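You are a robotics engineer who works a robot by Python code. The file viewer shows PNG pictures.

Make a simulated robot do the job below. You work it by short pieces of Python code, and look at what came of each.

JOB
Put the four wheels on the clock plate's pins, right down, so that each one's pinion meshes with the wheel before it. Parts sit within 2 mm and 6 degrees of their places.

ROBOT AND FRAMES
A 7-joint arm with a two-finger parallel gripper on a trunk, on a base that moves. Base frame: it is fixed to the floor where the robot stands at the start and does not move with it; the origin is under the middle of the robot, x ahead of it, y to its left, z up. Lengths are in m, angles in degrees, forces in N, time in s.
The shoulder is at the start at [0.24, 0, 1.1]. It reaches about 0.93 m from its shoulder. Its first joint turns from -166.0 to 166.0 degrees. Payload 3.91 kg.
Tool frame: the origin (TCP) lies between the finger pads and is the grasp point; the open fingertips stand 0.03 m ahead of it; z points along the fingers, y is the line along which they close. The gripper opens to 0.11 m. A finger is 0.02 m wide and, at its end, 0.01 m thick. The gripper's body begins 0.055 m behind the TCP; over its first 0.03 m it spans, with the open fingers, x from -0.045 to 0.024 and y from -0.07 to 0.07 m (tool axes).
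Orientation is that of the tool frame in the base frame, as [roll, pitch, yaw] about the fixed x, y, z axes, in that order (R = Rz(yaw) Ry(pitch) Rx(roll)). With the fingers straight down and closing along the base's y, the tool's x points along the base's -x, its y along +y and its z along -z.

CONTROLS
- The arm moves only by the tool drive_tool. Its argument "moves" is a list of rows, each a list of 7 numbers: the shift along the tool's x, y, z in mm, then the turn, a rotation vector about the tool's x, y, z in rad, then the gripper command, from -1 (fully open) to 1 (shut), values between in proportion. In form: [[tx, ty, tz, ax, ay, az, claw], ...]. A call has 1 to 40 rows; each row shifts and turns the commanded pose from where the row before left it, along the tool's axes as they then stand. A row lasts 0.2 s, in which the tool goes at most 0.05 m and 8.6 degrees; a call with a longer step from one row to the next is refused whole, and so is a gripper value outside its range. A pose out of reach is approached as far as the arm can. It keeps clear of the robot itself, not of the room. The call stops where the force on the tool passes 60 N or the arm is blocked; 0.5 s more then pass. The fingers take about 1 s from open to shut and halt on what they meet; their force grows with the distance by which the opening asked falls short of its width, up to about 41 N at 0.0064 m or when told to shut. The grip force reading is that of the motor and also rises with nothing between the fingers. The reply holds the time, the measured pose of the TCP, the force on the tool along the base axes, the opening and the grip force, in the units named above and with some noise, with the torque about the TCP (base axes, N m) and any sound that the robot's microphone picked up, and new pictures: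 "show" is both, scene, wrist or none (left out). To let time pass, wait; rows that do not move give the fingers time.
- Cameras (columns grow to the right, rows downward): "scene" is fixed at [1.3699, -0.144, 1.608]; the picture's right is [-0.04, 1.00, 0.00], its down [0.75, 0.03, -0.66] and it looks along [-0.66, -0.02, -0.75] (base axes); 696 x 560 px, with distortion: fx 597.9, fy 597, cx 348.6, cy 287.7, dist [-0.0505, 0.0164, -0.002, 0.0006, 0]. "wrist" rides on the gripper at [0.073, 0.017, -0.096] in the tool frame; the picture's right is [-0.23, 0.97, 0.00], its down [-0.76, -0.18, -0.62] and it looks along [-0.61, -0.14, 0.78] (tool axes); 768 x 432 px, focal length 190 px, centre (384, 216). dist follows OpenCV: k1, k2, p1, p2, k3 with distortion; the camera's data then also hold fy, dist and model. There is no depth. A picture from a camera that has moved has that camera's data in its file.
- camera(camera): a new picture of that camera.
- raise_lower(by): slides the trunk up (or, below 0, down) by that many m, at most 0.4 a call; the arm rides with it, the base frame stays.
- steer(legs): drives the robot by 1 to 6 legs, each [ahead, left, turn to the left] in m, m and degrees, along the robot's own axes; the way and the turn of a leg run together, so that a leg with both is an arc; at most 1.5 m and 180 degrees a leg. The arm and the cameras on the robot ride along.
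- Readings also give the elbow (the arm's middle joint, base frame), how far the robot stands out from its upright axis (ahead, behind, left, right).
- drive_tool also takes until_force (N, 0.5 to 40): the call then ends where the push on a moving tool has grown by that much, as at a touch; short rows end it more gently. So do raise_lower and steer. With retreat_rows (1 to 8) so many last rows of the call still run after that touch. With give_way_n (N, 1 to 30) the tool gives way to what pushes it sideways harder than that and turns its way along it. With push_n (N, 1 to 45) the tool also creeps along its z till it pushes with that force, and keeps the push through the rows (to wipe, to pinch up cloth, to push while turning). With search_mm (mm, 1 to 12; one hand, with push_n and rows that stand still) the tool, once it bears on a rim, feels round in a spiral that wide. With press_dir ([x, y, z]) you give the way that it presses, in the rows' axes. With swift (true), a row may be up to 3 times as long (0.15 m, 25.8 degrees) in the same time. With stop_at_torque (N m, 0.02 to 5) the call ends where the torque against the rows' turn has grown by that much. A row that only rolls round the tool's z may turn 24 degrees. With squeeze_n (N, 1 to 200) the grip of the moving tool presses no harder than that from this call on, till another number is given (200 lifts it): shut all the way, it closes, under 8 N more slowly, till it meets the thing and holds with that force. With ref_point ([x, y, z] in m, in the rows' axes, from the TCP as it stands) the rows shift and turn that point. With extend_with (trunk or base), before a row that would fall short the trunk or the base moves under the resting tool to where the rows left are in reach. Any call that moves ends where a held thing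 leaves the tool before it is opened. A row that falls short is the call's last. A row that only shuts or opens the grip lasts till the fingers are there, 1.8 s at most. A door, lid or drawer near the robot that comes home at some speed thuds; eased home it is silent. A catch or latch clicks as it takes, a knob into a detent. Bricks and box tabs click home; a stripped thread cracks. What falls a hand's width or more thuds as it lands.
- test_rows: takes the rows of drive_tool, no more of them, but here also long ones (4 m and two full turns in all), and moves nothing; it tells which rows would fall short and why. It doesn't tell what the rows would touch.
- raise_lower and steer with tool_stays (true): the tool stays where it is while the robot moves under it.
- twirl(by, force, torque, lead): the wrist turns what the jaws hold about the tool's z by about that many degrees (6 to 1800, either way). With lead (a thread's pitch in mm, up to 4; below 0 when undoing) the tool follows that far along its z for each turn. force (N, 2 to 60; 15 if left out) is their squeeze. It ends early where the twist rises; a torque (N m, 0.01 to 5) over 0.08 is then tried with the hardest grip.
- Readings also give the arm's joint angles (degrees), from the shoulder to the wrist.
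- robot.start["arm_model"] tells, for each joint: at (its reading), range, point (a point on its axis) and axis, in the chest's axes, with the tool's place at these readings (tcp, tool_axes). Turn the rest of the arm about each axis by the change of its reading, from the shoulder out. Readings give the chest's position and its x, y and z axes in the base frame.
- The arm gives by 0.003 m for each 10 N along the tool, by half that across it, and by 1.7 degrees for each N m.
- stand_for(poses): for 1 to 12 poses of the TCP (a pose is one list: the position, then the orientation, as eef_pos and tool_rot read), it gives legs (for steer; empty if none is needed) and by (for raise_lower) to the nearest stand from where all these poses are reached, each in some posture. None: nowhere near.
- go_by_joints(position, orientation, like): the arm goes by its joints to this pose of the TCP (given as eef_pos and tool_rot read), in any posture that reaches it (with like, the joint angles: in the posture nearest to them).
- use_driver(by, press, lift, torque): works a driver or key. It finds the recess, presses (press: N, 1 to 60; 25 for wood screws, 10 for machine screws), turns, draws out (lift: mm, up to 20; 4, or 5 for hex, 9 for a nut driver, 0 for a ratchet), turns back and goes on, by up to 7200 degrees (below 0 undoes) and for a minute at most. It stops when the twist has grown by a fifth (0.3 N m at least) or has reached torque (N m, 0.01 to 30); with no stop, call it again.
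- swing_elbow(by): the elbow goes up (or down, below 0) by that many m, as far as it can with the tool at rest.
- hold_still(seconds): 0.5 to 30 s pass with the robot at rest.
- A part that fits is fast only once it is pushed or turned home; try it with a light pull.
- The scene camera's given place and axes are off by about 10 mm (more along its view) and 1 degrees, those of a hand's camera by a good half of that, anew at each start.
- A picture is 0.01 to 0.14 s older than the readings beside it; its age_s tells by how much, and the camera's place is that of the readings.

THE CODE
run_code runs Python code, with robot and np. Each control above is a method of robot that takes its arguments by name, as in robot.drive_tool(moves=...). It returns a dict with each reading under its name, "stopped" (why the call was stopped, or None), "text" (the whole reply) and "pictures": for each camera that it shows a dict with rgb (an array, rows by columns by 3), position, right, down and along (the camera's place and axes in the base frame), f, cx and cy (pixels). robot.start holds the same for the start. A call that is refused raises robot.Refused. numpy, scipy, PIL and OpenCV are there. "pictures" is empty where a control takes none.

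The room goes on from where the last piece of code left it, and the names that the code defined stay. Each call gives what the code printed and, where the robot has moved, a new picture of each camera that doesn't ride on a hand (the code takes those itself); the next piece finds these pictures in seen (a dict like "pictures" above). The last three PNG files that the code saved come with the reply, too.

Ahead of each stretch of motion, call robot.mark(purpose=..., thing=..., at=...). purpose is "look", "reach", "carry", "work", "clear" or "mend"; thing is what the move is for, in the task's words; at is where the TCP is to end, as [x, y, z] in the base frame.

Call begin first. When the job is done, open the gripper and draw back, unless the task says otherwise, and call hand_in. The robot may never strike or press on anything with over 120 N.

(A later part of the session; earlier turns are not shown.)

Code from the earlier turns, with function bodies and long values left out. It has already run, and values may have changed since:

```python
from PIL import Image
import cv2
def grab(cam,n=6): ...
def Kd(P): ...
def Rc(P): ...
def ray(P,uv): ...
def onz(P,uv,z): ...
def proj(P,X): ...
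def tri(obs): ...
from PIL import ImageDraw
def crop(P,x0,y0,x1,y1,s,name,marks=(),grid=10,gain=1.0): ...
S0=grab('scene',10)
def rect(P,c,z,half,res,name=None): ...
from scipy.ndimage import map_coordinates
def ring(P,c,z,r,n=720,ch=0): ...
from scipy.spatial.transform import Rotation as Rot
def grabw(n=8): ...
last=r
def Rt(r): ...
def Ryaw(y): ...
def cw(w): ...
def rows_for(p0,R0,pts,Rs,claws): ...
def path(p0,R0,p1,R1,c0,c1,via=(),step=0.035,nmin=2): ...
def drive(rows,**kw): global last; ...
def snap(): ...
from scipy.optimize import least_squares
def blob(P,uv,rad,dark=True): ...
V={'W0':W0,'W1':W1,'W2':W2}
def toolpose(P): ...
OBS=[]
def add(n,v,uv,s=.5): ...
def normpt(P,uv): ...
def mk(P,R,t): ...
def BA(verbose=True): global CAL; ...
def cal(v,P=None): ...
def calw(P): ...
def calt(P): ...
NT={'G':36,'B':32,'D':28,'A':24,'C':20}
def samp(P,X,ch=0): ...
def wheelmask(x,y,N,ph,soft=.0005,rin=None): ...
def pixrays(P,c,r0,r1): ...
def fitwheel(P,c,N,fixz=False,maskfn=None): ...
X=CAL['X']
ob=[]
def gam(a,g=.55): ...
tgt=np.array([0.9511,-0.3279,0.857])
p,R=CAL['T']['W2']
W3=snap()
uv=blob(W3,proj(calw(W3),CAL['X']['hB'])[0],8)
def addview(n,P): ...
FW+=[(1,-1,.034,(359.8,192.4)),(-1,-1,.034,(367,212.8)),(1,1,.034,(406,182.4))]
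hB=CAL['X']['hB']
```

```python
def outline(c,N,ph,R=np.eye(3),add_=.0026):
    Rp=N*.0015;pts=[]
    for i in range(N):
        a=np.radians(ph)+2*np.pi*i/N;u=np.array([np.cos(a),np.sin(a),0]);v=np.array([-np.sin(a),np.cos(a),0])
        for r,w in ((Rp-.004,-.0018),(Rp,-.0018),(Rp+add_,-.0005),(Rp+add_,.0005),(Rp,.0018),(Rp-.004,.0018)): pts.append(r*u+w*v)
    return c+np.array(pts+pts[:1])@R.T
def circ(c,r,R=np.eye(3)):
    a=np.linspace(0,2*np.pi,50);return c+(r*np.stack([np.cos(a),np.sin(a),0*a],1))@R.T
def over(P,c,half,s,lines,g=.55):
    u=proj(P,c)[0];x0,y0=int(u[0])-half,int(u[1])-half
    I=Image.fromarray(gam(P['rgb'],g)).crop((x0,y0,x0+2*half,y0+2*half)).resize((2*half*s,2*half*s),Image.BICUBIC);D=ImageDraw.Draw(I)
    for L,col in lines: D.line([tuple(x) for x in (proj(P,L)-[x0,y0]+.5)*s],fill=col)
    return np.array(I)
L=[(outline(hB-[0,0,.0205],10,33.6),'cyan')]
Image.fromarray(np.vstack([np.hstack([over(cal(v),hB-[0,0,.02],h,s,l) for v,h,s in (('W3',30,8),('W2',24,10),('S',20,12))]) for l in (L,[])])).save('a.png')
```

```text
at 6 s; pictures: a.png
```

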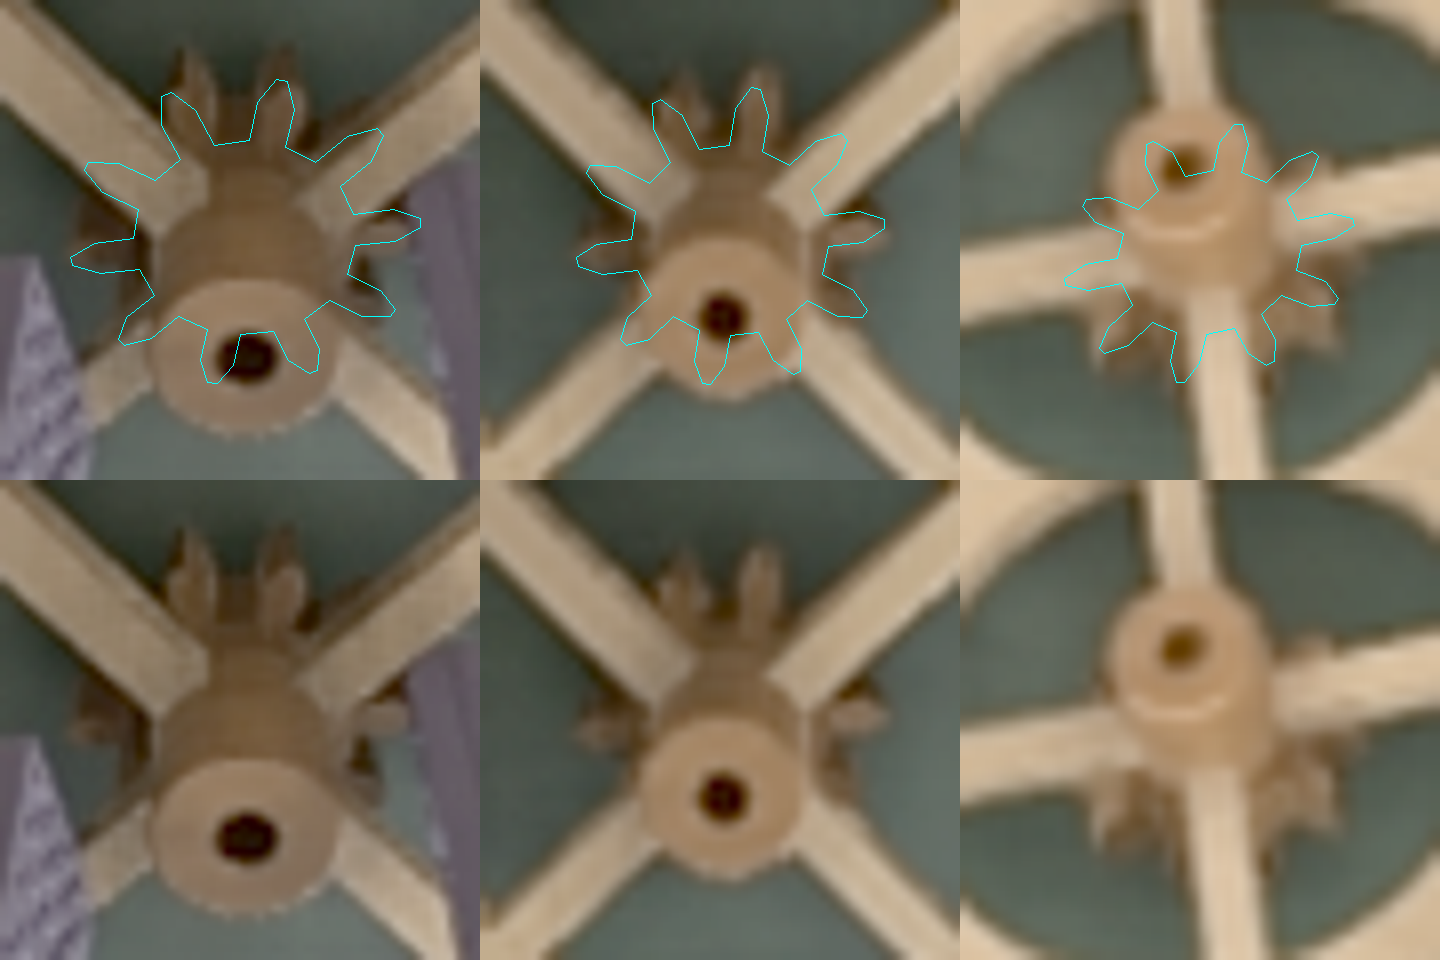

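```python
drive([[0,0.7,2.5,0,0,0,cw(.028)],[0,0,0,0,0,0,1]],squeeze_n=32)
W4=snap();print(toolpose(W4)[0])
uv=blob(W4,proj(calw(W4),CAL['X']['hB'])[0],7);print(uv)
print('hub in tool',onz(calt(W4),uv,toolpose(W4)[0][2]-CAL['X']['hB'][2]))
crop(W4,290,100,480,270,6,'a.png',gain=1.4,marks=[uv])
```

```text
{'clock': 7.1, 'eef_pos': [0.9516, -0.3288, 0.8569], 'tool_rot': [180.0, -0.1, 166.0], 'contact_force': [0.8, -1.0, 0.2], 'moment': [-0.04, -0.01, 0.02], 'width': 0.0172, 'gripper_force': 22.5, 'stopped': None}
['joint angles: [-39.9, 91.1, 96.9, 87.2, 88.4, 83.2, 132.9]', "joints allow a turn about the tool's z of: [40.0, -300.0]", 'trunk travel left (down, up): [-0.615, 0.067]']
cam in tool [ 0.0733  0.0174 -0.095 ] [-38.5823  -0.1732 103.2178]
[ 0.9514 -0.3288  0.8566]
[385.6015 208.262 ]
hub in tool [-0.0006 -0.0002  0.0184]
at 7 s; pictures: scene, a.png
```

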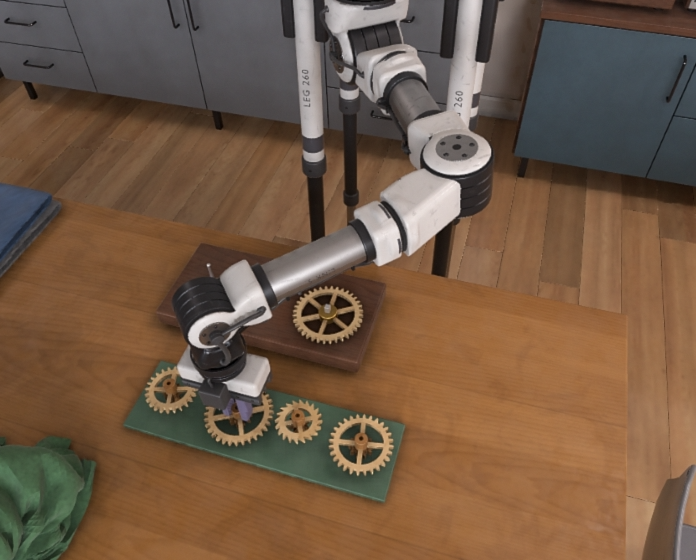

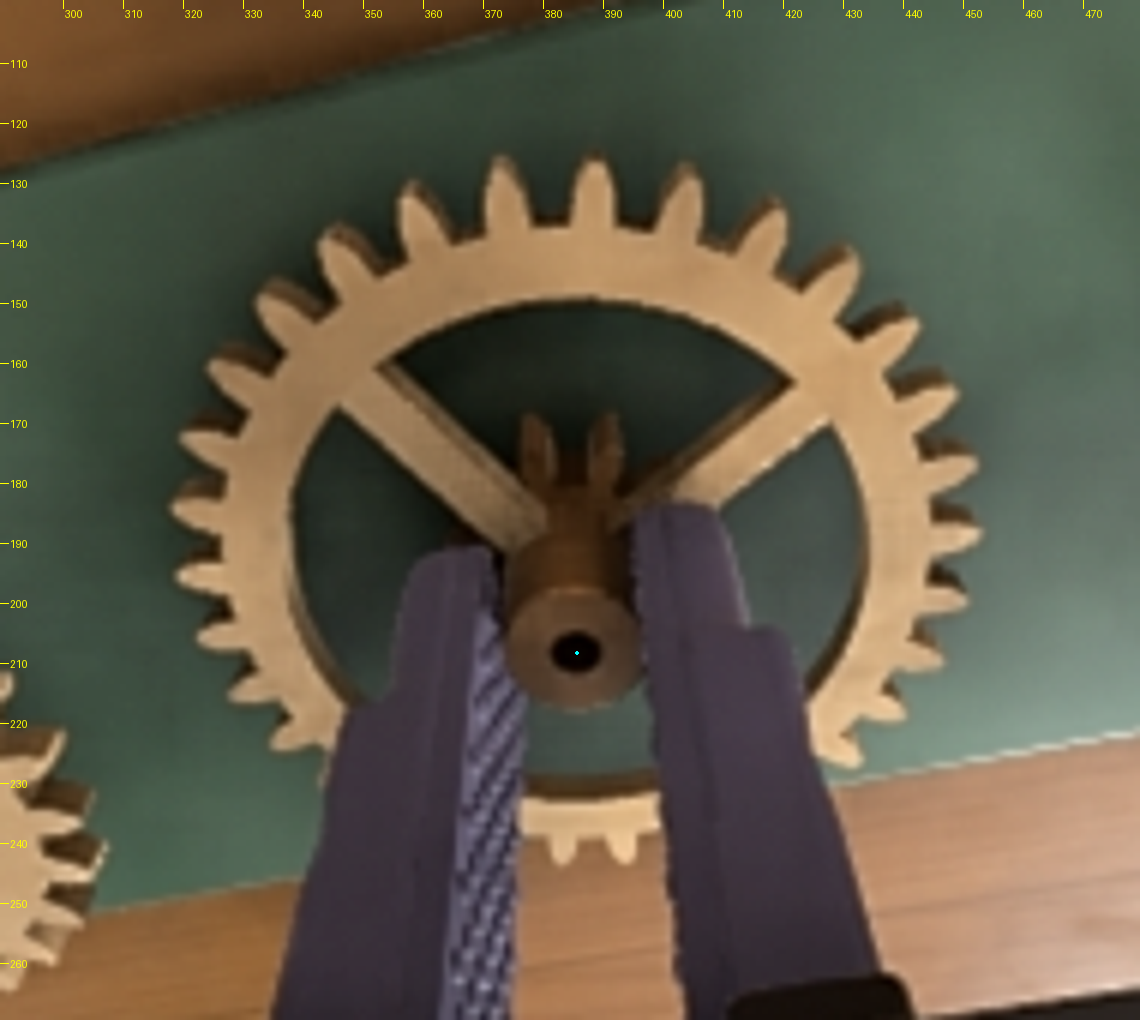

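```python
tgt=np.array([0.7301,-0.2601,0.927])
robot.mark(purpose='carry',thing='largest wheel',at=[0.7301,-0.2601,0.8835])
p,R=toolpose(W4)
rows=path(p,R,tgt,Ryaw(164.5),1,1,via=[p+[0,0,.05],p+[0,0,.085],p+[0,0,.11],tgt+[0,0,.04]],step=.03)
print(robot.test_rows(moves=rows)['text'])
drive(rows)
W5=snap();S5=grab('scene');print(toolpose(W5)[0])
uv=blob(W5,uv,7);print(uv)
X=CAL['X'];ks=['p1b','p1top','p2b','p2top','p3b','p3top','p4top','gtop']
crop(W5,100,40,560,290,3,'a.png',gain=1.4,marks=proj(calw(W5),np.array([X[k] for k in ks])),grid=20)
crop(S5,230,220,380,350,7,'b.png',gain=1.2,marks=proj(cal('S'),np.array([X[k] for k in ks])))
```

```text
every row is in reach
{'clock': 10.9, 'eef_pos': [0.7278, -0.2597, 0.9235], 'tool_rot': [180.0, 0.4, 164.9], 'contact_force': [-0.4, 0.4, -0.4], 'moment': [0.01, 0.02, -0.01], 'width': 0.0169, 'gripper_force': 28.5, 'stopped': None}
['joint angles: [-64.8, 98.7, 88.2, 136.0, 83.0, 84.9, 109.8]', "joints allow a turn about the tool's z of: [60.0, -280.0]", 'trunk travel left (down, up): [-0.615, 0.067]']
cam in tool [ 0.0724  0.0178 -0.0946] [-38.6459  -0.0456 103.0681]
[ 0.7282 -0.2596  0.9231]
[385.598  208.2597]
at 11 s; pictures: scene, a.png, b.png
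```

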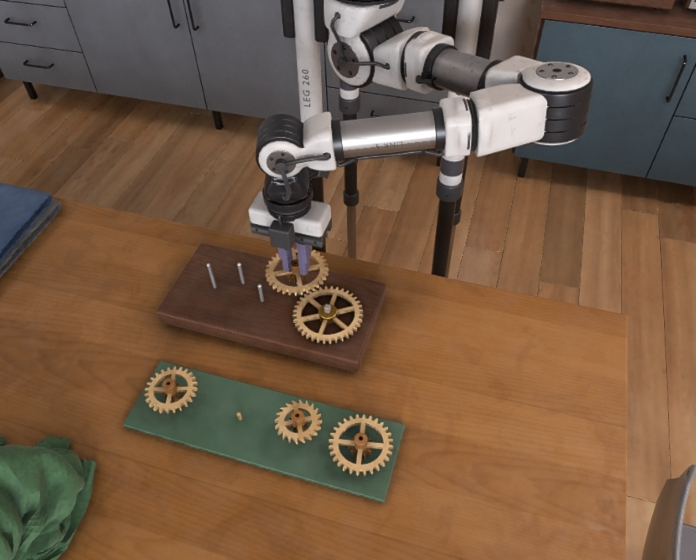

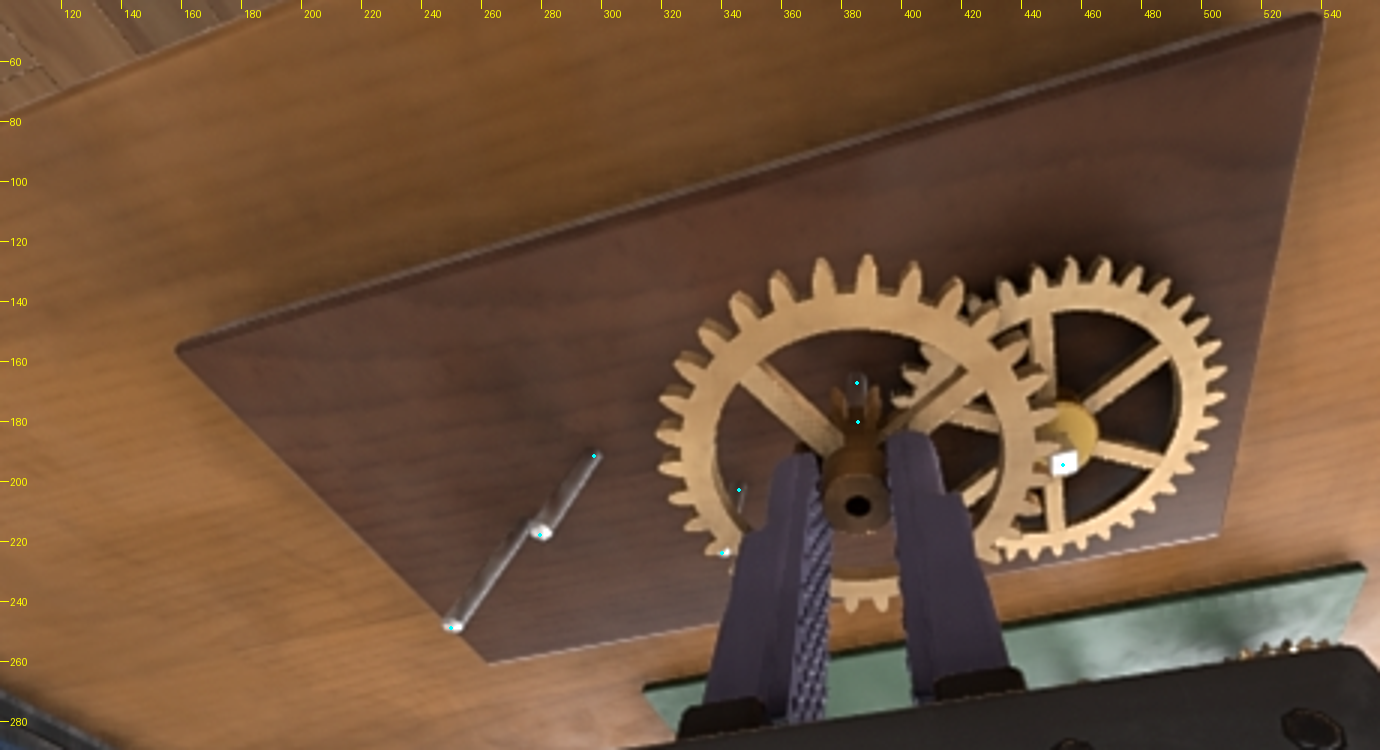

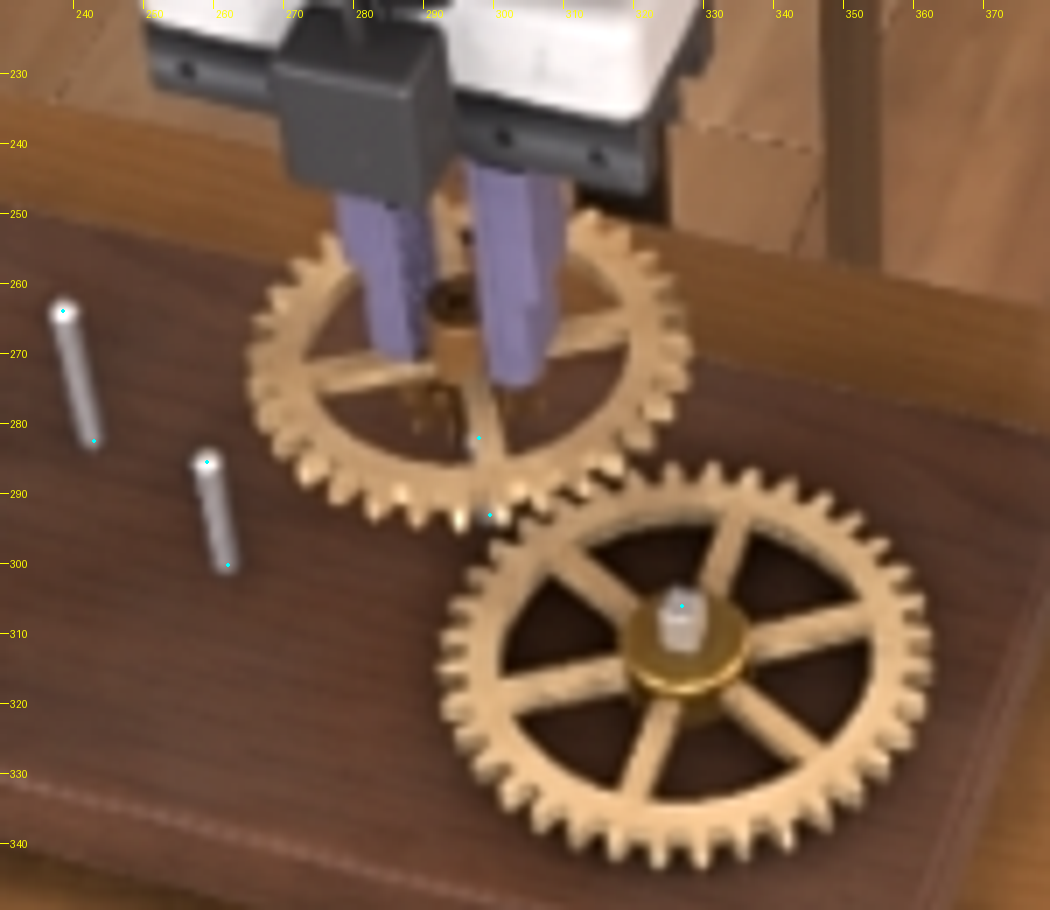

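```python
G5=dict(W5,rgb=gam(W5['rgb'],.65))
mks=proj(calw(W5),np.array([X[k] for k in ks]))
crop(G5,240,180,360,260,11,'a.png',marks=mks)
crop(G5,360,145,470,225,12,'b.png',marks=mks)
print(mks)
print(blob(S5,(294.3,262.3),2.5))
```

```text
[[385.1045 167.1224]
 [385.4835 180.1652]
 [345.7933 202.7475]
 [340.2226 223.7338]
 [297.3437 191.481 ]
 [279.6039 217.7767]
 [249.7552 248.7864]
 [453.9172 194.484 ]]
[294.7541 262.637 ]
at 11 s; pictures: a.png, b.png
```

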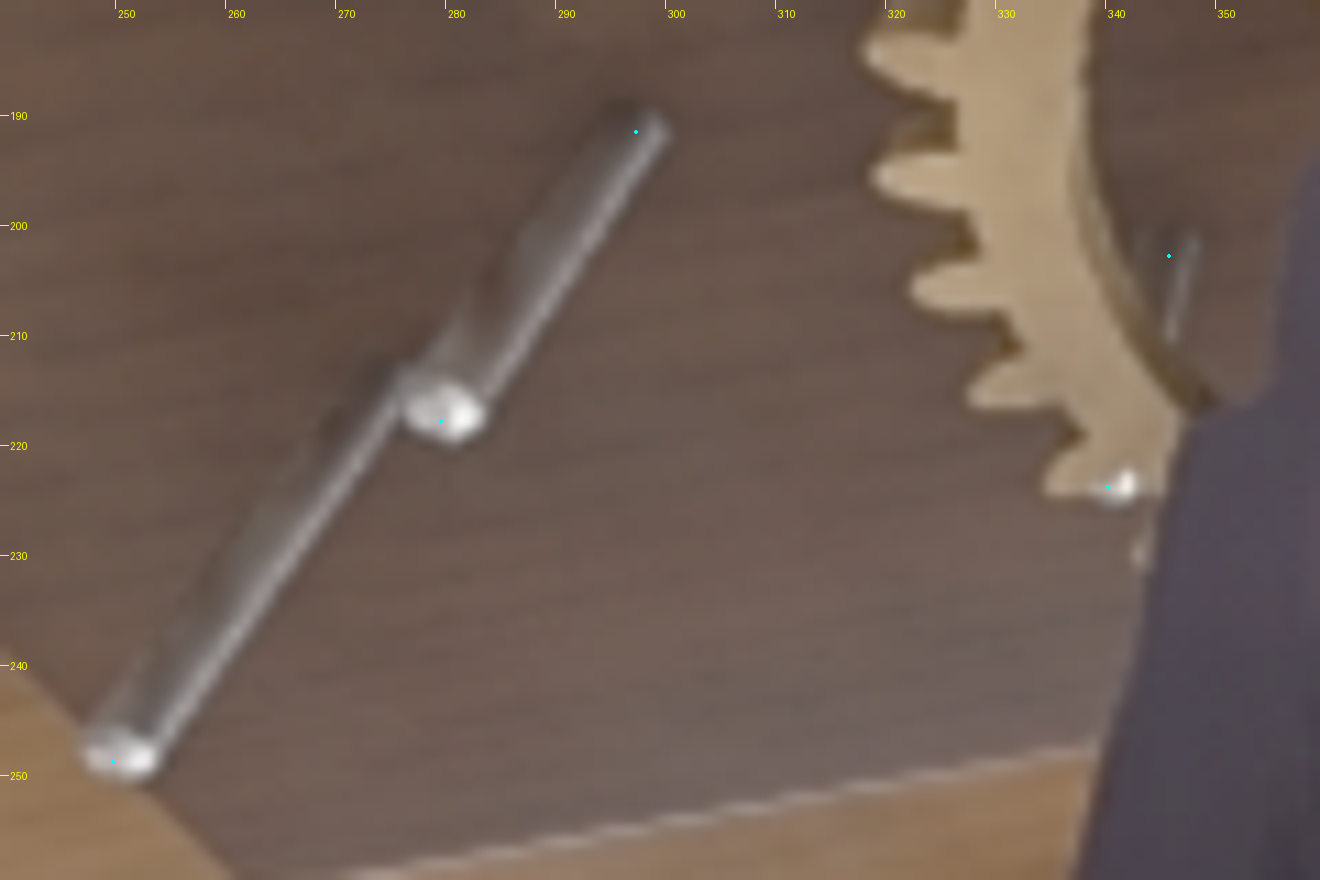

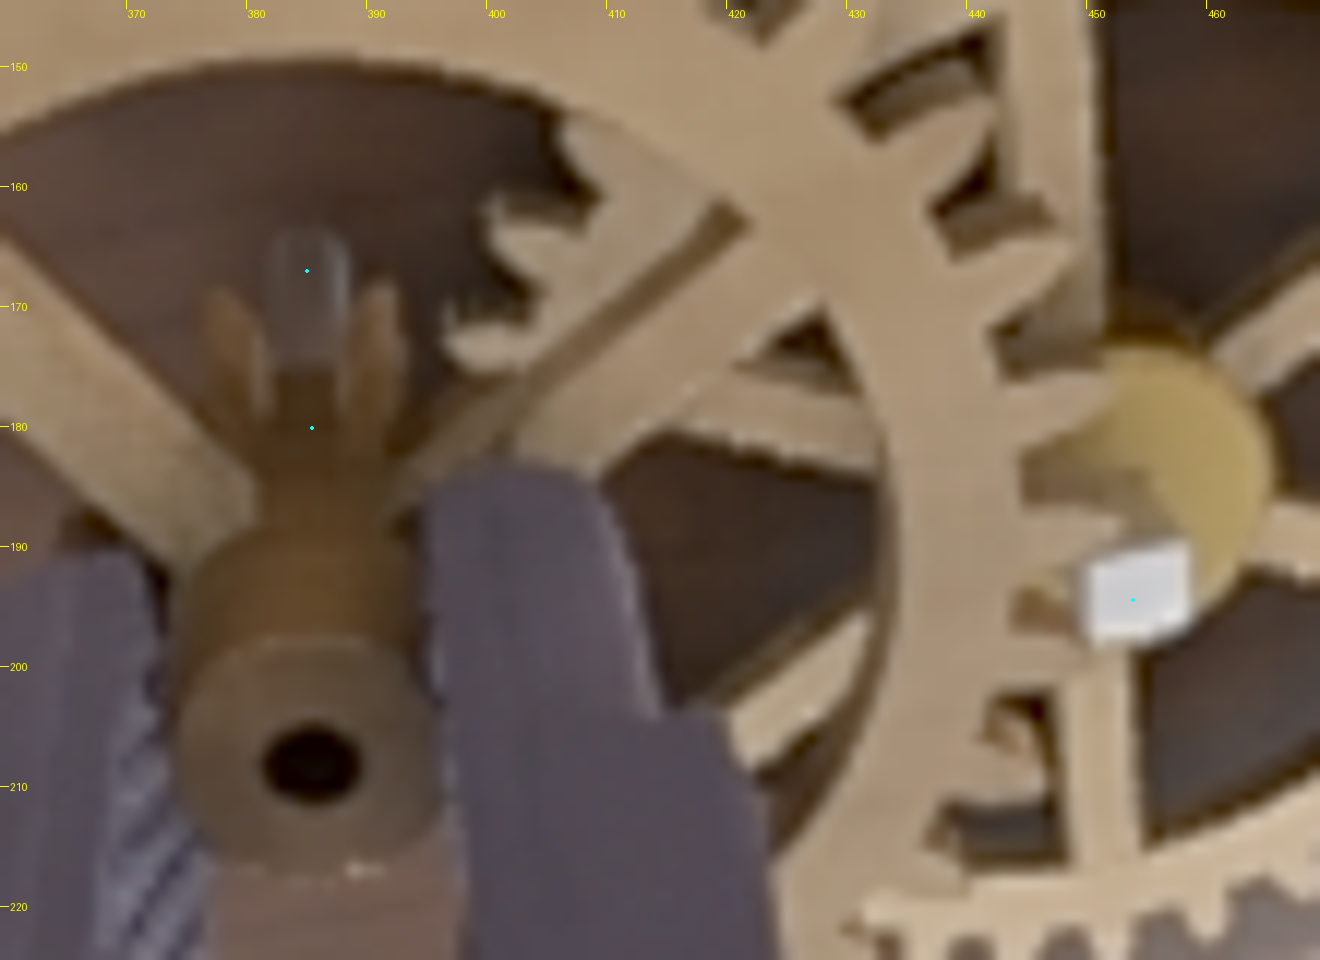

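```python
addview('W4',W4);addview('W5',W5)
for k,rad in (('A',8),('C',10),('D',11)):
    u0=proj(calw(W4),CAL['X']['h'+k])[0];u=blob(W4,u0,rad);add('h'+k,'W4',u,.3)
for k,uv,s in [('p1b',(385.2,166.7),.3),('p2b',(345.6,202),.8),('p3b',(297.2,191.2),.4),('p3top',(279.9,217.1),.3),('p4top',(250.5,248.3),.3),('p2top',(340.4,223.2),.6),('gtop',(454.3,193.9),.2),('cFL',(157.8,156.5),.8),('cNL',(262,260),.8),('mat',(313.5,269.5),.8),('mat2',(554.5,228.5),.8)]: add(k,'W5',uv,s)
add('heldB','W5',(385.6,208.26),.15);add('heldB','S',(294.7,262.5),.3)
BA()
X=CAL['X'];p,R=CAL['T']['W5']
print('held in tool',R.T@(X['heldB']-p),'pin in tool',R.T@(X['p1top']-p),R.T@(X['p1b']-p))
print('diff',X['p1top']-X['heldB'],Rot.from_matrix(R).as_euler('xyz',degrees=True),Rot.from_matrix(CAL['T']['W4'][1]).as_euler('xyz',degrees=True))
print(fitwheel(cal('S',S5),np.r_[X['gtop'][:2],.8404],36,fixz=True),fitwheel(cal('W5'),X['heldB']-[0,0,.0142],32,fixz=True),fitwheel(cal('W3'),X['hB']-[0,0,.0142],32,fixz=True))
d=X['p1top']-X['gtop'];print(np.degrees(np.arctan2(d[1],d[0]))%360,np.hypot(*d[:2]))
```

```text
rms 0.5096834422133958 scene [-1.2638 -0.7132  0.1837] [-0.0051  0.0088 -0.0139] mount [-0.4639  0.4636  0.3525] [ 0.0036 -0.0013  0.0047] sd [0.0816 0.1289 0.0794] [0.0003 0.0002 0.0006] finger [-0.0002 -0.0001]
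finger res [-0.1 -0.4  0.8  0.9 -0.1  0.1 -0.6 -1.6  0.2 -0.5  0.8  0.4 -1.3  0.5  0.4 -0.1  1.3  0.4 -1.   0.5  0.2 -1.4  0.8 -1.6]
cFL [ 0.6152 -0.4496  0.8313] [0.7 1.3 1. ]
cFR [ 0.7048 -0.117   0.8313] [0.8 0.8 1. ]
cNL [ 0.7735 -0.4931  0.8312] [1.  1.3 1. ]
gtop [ 0.7774 -0.2096  0.8569] [0.5 0.4 0.8]
hA [ 0.9256 -0.4295  0.8568] [0.4 0.6 0.8]
hB [ 0.9518 -0.3288  0.8382] [0.4 0.3 0.8]
hC [ 0.9754 -0.2369  0.8648] [0.4 0.3 0.7]
hD [ 0.9977 -0.1496  0.8466] [0.4 0.5 0.7]
heldB [ 0.7293 -0.2603  0.9045] [0.5 0.4 0.9]
mat [ 0.8544 -0.4722  0.8047] [0.8 1.1 1. ]
mat2 [ 0.953  -0.0878  0.8046] [0.7 0.8 0.9]
mat3 [ 1.0676 -0.1171  0.8048] [1.  0.8 1. ]
mat4 [ 0.9678 -0.5022  0.8048] [1.  1.2 1. ]
p1b [ 0.7307 -0.2601  0.8313] [0.5 0.5 1. ]
p1top [ 0.7307 -0.2601  0.8593] [0.5 0.5 1. ]
p2b [ 0.7473 -0.3207  0.8313] [0.5 0.6 1. ]
p2top [ 0.7473 -0.3207  0.8685] [0.5 0.6 0.9]
p3b [ 0.7091 -0.3589  0.8314] [0.5 0.7 1. ]
p3top [ 0.7091 -0.3589  0.8774] [0.5 0.7 0.9]
p4top [ 0.7199 -0.4054  0.8866] [0.5 0.8 0.9]
tc [0.7352 0.2919 0.7936] [1.3 1.1 1.9]
W0 [0.609  0.1929 1.0514] [ 0.02  0.   -0.02] [-0.08  0.   -0.02]
W1 [ 0.8139 -0.0597  1.0509] [ 0.01  0.01 -0.01] [-0.   -0.04 -0.2 ]
W2 [ 0.9523 -0.3164  0.9347] [-0.01  0.02  0.02] [ 0.2  -0.58 -0.04]
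W3 [ 0.9517 -0.3294  0.859 ] [-0.02  0.   -0.02] [0.11 0.32 0.2 ]
W4 [ 0.951  -0.3285  0.8565] [ 0.   -0.   -0.01] [-0.44  0.38 -0.18]
W5 [ 0.7283 -0.2597  0.9233] [ 0.02 -0.03  0.02] [ 0.18 -0.15  0.25]
held in tool [-0.0009 -0.0003  0.0188] pin in tool [-0.0019  0.0003  0.064 ] [-0.0017  0.0003  0.092 ]
diff [ 0.0015  0.0002 -0.0452] [-179.995     0.4517  164.9576] [-179.9189   -0.1159  165.9532]
(array([ 0.7785, -0.2095,  0.8404]), np.float64(7.083629282418621), np.float64(0.2821549110841959)) (array([ 0.7293, -0.26  ,  0.8903]), np.float64(3.0534323911758583), np.float64(0.3549295884538878)) (array([ 0.9518, -0.3288,  0.824 ]), np.float64(4.44200870077687), np.float64(0.2511998524111064))
227.23915758309803 0.06876787564386787
at 11 s; pictures: none, as the robot has not moved
```

```python
def posed(P,p,R): return mk(dict(P,cx=383.5,cy=215.5),R@CAL['Rm'],p+R@CAL['tm'])
def patchmatch(Pref,Pnew,Xp,half,res=.0002,srch=.003):
    a=rect(Pref,Xp,Xp[2],half,res).astype(np.float32);b=rect(Pnew,Xp,Xp[2],half+srch,res).astype(np.float32)
    m=cv2.matchTemplate(b,a,cv2.TM_CCOEFF_NORMED);i,j=np.unravel_index(m.argmax(),m.shape);sc=m[i,j]
    if 0<i<m.shape[0]-1 and 0<j<m.shape[1]-1:
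        di=.5*(m[i-1,j]-m[i+1,j])/(m[i-1,j]-2*sc+m[i+1,j]);dj=.5*(m[i,j-1]-m[i,j+1])/(m[i,j-1]-2*sc+m[i,j+1])
    else: return None,0
    o=(m.shape[0]-1)/2
    return proj(Pnew,Xp+[-(i+di-o)*res,-(j+dj-o)*res,0])[0],sc
def locate(P,feats,verbose=True):
    p0,R0=toolpose(P);Pn=posed(P,p0,R0);ob=[]
    for Pref,Xp,half in feats:
        uv,sc=patchmatch(Pref,Pn,np.array(Xp),half)
        if sc>.85: ob.append((np.array(Xp),uv,sc))
    def f(x):
        Q=posed(P,p0+x[3:],Rot.from_rotvec(x[:3]).as_matrix()@R0)
        return np.r_[np.concatenate([(proj(Q,a)[0]-b)/.25 for a,b,_ in ob]+[[]]),x[:3]/.001,x[3:]/.0004]
    s=least_squares(f,np.zeros(6),x_scale=.001,loss='soft_l1',f_scale=1.5)
    if verbose: print('locate',len(ob),'of',len(feats),'shift',(s.x[3:]*1000).round(2),np.degrees(s.x[:3]).round(2),'res',(s.fun[:-6]*.25).round(1))
    return p0+s.x[3:],Rot.from_rotvec(s.x[:3]).as_matrix()@R0
Gc=np.r_[X['gtop'][:2],.8403]
def pol(c,r,a): return c+r*np.array([np.cos(np.radians(a)),np.sin(np.radians(a)),0])
C5=cal('W5')
F5=[(C5,X['gtop'],.005),(C5,X['p3top'],.005),(C5,X['p4top'],.005),(C5,X['cNL'],.012),(C5,X['cFL'],.012),(C5,X['cFR'],.012),(C5,onz(C5,(506,217.5),.8313),.012)]+[(C5,pol(Gc,.048,a),.011) for a in (70,110,150)]
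hT=R.T@(X['heldB']-p)
axT=CAL['T']['W4'][1].T@np.array([0,0,-1.])
def aim(pin,hT,axT,yaw,zhub):
    R=Ryaw(yaw);v=R@axT;R=Rot.from_rotvec(np.cross(v,[0,0,-1])).as_matrix()@R
    return np.r_[pin[:2],zhub]-R@hT,R
q,Q=aim(X['p1top'],hT,axT,165.2,0.8593+.0334+.004)
drive(path(p,R,q,Q,1,1,step=.006))
W6=snap();p,R=locate(W6,F5)
bot=p+R@(hT+axT*.0334);print('pin-bottom',X['p1top']-bot,'axis',R@axT)
```

```text
{'clock': 11.8, 'eef_pos': [0.73, -0.2613, 0.9167], 'tool_rot': [-179.8, -0.1, 164.9], 'contact_force': [-0.2, 0.0, -0.2], 'moment': [0.0, 0.02, -0.01], 'width': 0.0169, 'gripper_force': 28.1, 'stopped': None}
['joint angles: [-64.4, 98.1, 89.5, 135.4, 83.8, 84.5, 110.1]', "joints allow a turn about the tool's z of: [60.0, -280.0]", 'trunk travel left (down, up): [-0.615, 0.067]']
cam in tool [ 0.0738  0.0189 -0.0934] [-38.6128  -0.0166 103.0745]
locate 10 of 10 shift [ 0.41 -0.08 -0.18] [ 0.01 -0.04 -0.  ] res [ 0.1  0.  -0.1 -0.2 -0.  -0.1  0.  -0.   0.   0.1 -0.1  0.1  0.5 -0.1 -0.   0.1  0.   0.  -0.   0. ]
pin-bottom [-0.0003  0.0011 -0.004 ] axis [ 0.0006 -0.0022 -1.    ]
at 12 s; pictures: scene
```

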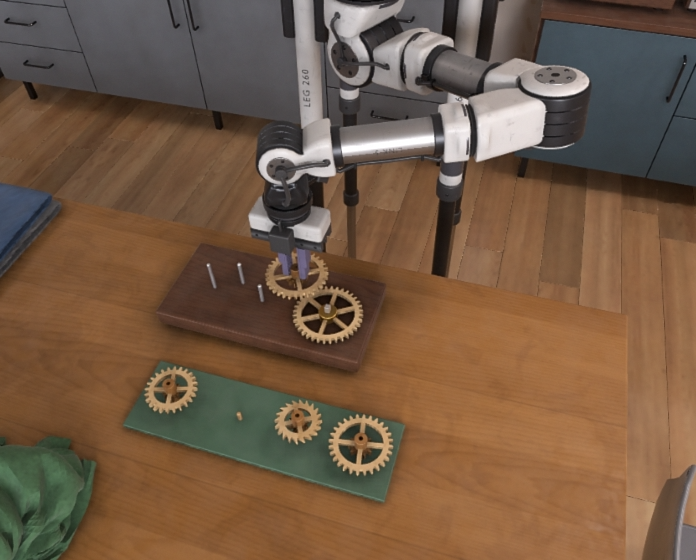

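```python
def lower(p,R,dxy,dz,first=.001,step=.003,Q=None,**kw):
    n=int(np.ceil((dz-first)/step));zs=np.r_[first,first+(dz-first)*np.arange(1,n+1)/n]
    return drive(rows_for(p,R,[p+[dxy[0],dxy[1],-z] for z in zs],[R if Q is None else Q]*len(zs),[1]*len(zs)),**kw)
lower(p,R,[-.0002,.0009],.034,until_force=5)
W7=snap();p,R=locate(W7,F5)
bot=p+R@(hT+axT*.0334);print('pinbase-bottom',X['p1b']-bot,'axis',R@axT,blob(W7,(385.6,208.3),7))
crop(W7,290,90,560,270,5,'a.png',gain=1.4)
```

```text
{'clock': 13.5, 'eef_pos': [0.7292, -0.2596, 0.9094], 'tool_rot': [-179.8, -0.1, 164.9], 'contact_force': [0.2, 0.2, 0.2], 'moment': [-0.02, 0.0, -0.02], 'width': 0.0169, 'gripper_force': 28.1, 'stopped': "stopped in row 6: the force on the tool changed by as much as was asked; the commanded pose now lies on the row's line, as far along as the tool got"}
['joint angles: [-64.5, 97.7, 90.6, 135.6, 84.9, 84.0, 110.1]', "joints allow a turn about the tool's z of: [60.0, -280.0]", 'trunk travel left (down, up): [-0.615, 0.067]', "stopped in row 6: the force on the tool changed by as much as was asked; the commanded pose now lies on the row's line, as far along as the tool got"]
cam in tool [ 0.0733  0.0185 -0.0941] [-38.5964  -0.0203 103.0434]
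locate 9 of 10 shift [ 0.64 -0.18 -0.15] [ 0.   -0.02 -0.02] res [ 0.   0.   0.  -0.  -0.   0.1  0.1  0.   0.  -0.  -0.7  0.3  0.1 -0.1  0.  -0.   0.  -0.1]
pinbase-bottom [ 0.0001 -0.0002 -0.025 ] axis [ 0.0001 -0.0023 -1.    ] [385.6581 208.2562]
at 14 s; pictures: scene, a.png
```

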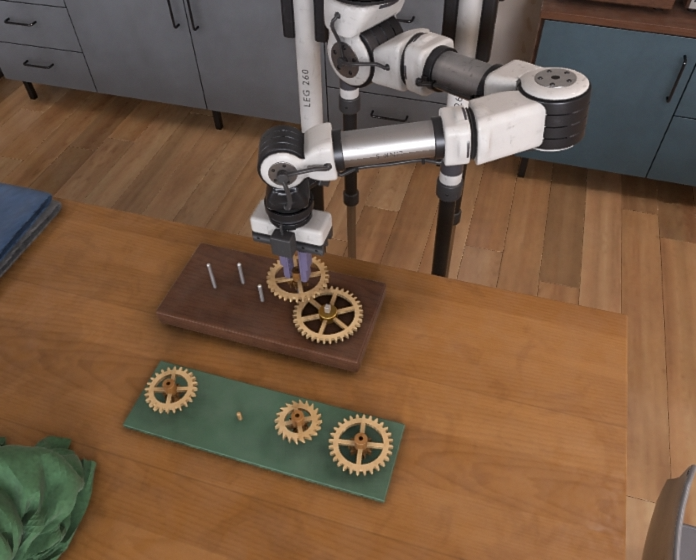

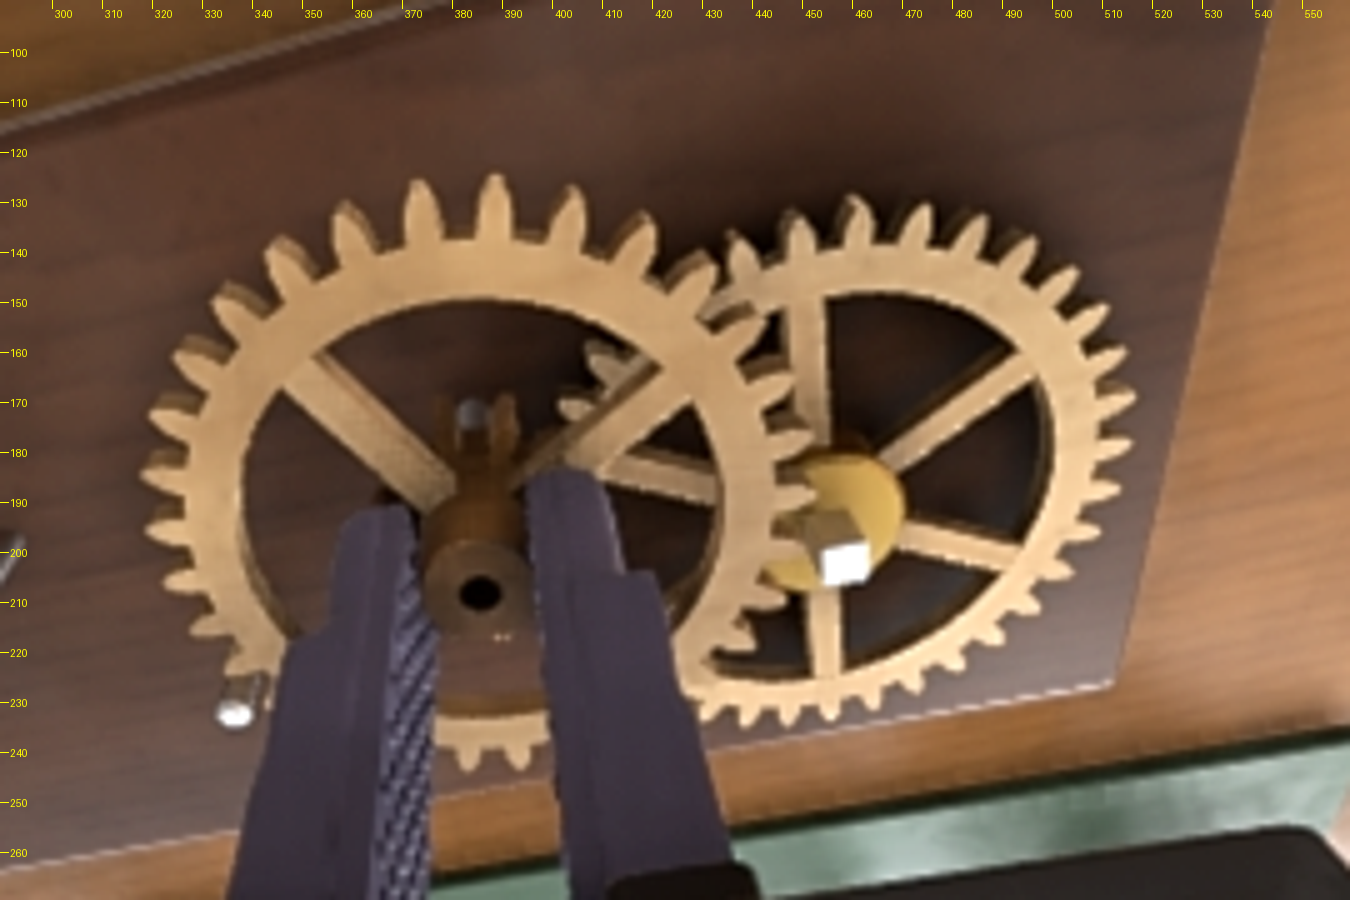

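```python
lower(p,R,[0,0],.028,first=.002,until_force=6)
W8=snap();p,R=locate(W8,F5);S8=grab('scene')
bot=p+R@(hT+axT*.0334);print('pinbase-bottom',X['p1b']-bot,'axis',R@axT,blob(W8,(385.6,208.3),7))
crop(W8,290,90,560,270,5,'a.png',gain=1.4)
crop(S8,230,230,380,350,7,'b.png',gain=1.2)
```

```text
{'clock': 16.4, 'eef_pos': [0.7297, -0.2602, 0.8827], 'tool_rot': [179.8, -0.2, 164.8], 'contact_force': [0.4, -0.6, 0.4], 'moment': [-0.07, -0.01, 0.01], 'width': 0.0169, 'gripper_force': 28.5, 'stopped': "stopped in row 10: the force on the tool changed by as much as was asked; the commanded pose now lies on the row's line, as far along as the tool got"}
['joint angles: [-63.6, 96.2, 94.9, 135.5, 89.0, 82.4, 109.4]', "joints allow a turn about the tool's z of: [60.0, -280.0]", 'trunk travel left (down, up): [-0.615, 0.067]', "stopped in row 10: the force on the tool changed by as much as was asked; the commanded pose now lies on the row's line, as far along as the tool got"]
cam in tool [ 0.0728  0.0175 -0.0952] [-38.6105   0.0021 102.9326]
locate 10 of 10 shift [-0.13  0.34 -0.63] [0.05 0.04 0.05] res [ 0.1  0.1  0.2 -0.2  0.3  0.  -0.   0.1 -0.   0.1  0.2 -0.5 -1.1  0.4 -0.2 -0.1 -0.1  0.  -0.1  0.1]
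pinbase-bottom [ 0.0003 -0.0001  0.0016] axis [-0.0005  0.0059 -1.    ] [385.7463 208.8462]
at 16 s; pictures: scene, a.png, b.png
```

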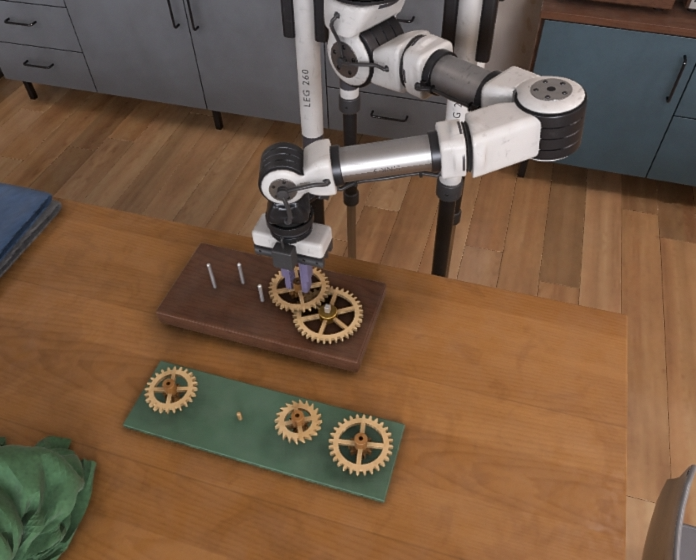

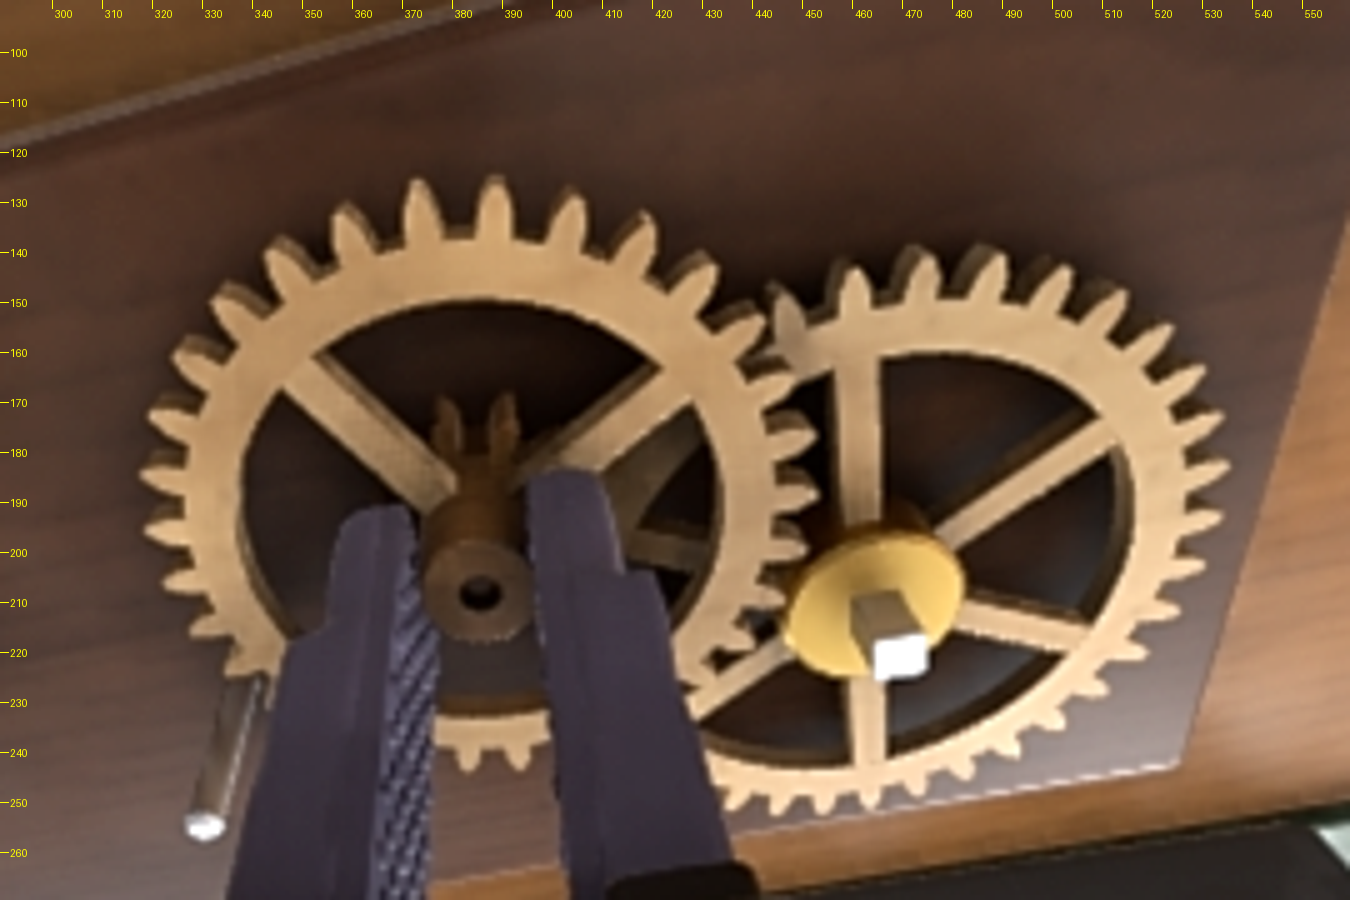

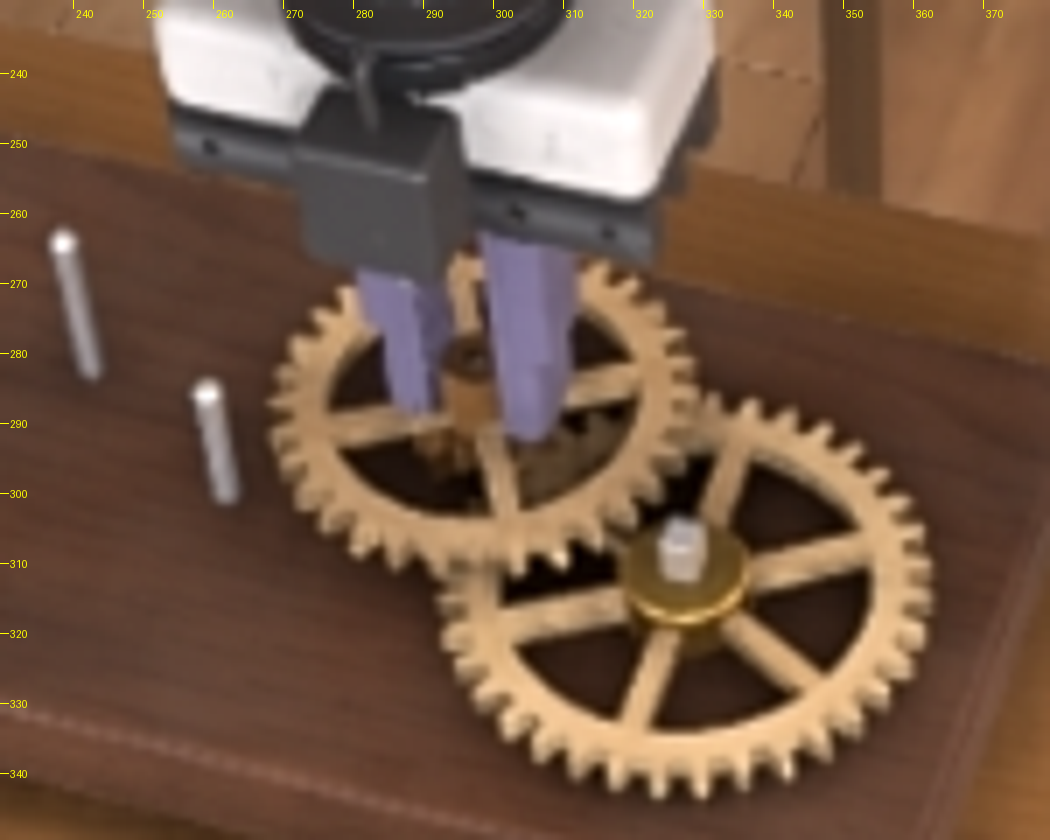

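```python
robot.mark(purpose='clear',thing='largest wheel',at=(p+[0,0,.03]).tolist())
drive([[0,0,0,0,0,0,cw(.034)]])
W9=snap();S9=grab('scene')
crop(dict(W9,rgb=gam(W9['rgb'],.6)),330,140,450,250,9,'b.png')
assert last['width']>.03
tgt=X['hD']+[-.002,.0004,.020]
robot.mark(purpose='reach',thing='second wheel (28 teeth)',at=(X['hD']+[0,0,.0185]).tolist())
Q=Rot.from_euler('xyz',[180,.4,168],degrees=True).as_matrix()
rows=path(p,R,tgt,Q,cw(.034),cw(.034),via=[p+[0,0,.05],p+[0,0,.075],tgt+[0,0,.085],tgt+[0,0,.055]],step=.035)
t=robot.test_rows(moves=rows)['text'];print(t);assert 'every row' in t
drive(rows)
W10=snap();p,R=toolpose(W10);print(p)
u0=proj(calw(W10),X['hD'])[0];uv=blob(W10,u0,7);print(u0,uv)
print('hub in tool',onz(calt(W10),uv,p[2]-X['hD'][2]))
crop(W10,290,100,480,270,6,'a.png',gain=1.4,marks=[uv])
```

```text
{'clock': 16.9, 'eef_pos': [0.7298, -0.2602, 0.8826], 'tool_rot': [179.8, -0.2, 164.9], 'contact_force': [-0.1, -0.3, 0.0], 'moment': [0.03, -0.01, -0.03], 'width': 0.0339, 'gripper_force': 0.1, 'stopped': None}
['mean force: [-0.25, 0.06, 0.1]', 'joint angles: [-63.6, 96.2, 94.9, 135.5, 89.0, 82.4, 109.4]', "joints allow a turn about the tool's z of: [60.0, -280.0]", 'trunk travel left (down, up): [-0.615, 0.067]']
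cam in tool [ 0.0727  0.0177 -0.0953] [-38.6022  -0.0071 103.022 ]
every row is in reach
{'clock': 20.5, 'eef_pos': [0.9949, -0.1507, 0.8654], 'tool_rot': [-179.8, 0.3, 167.9], 'contact_force': [-0.2, -0.1, 0.3], 'moment': [-0.04, 0.0, 0.02], 'width': 0.0339, 'gripper_force': 0.1, 'stopped': None}
['joint angles: [-56.2, 91.5, 96.1, 83.0, 87.8, 83.8, 151.3]', "joints allow a turn about the tool's z of: [20.0, -320.0]", 'trunk travel left (down, up): [-0.615, 0.067]']
cam in tool [ 0.0727  0.0176 -0.095 ] [-38.569    0.1155 103.1629]
[ 0.9951 -0.1506  0.8652]
[388.5202 209.5614] [386.9863 210.5455]
hub in tool [-0.0029  0.0003  0.0185]
at 20 s; pictures: scene, b.png, a.png
```

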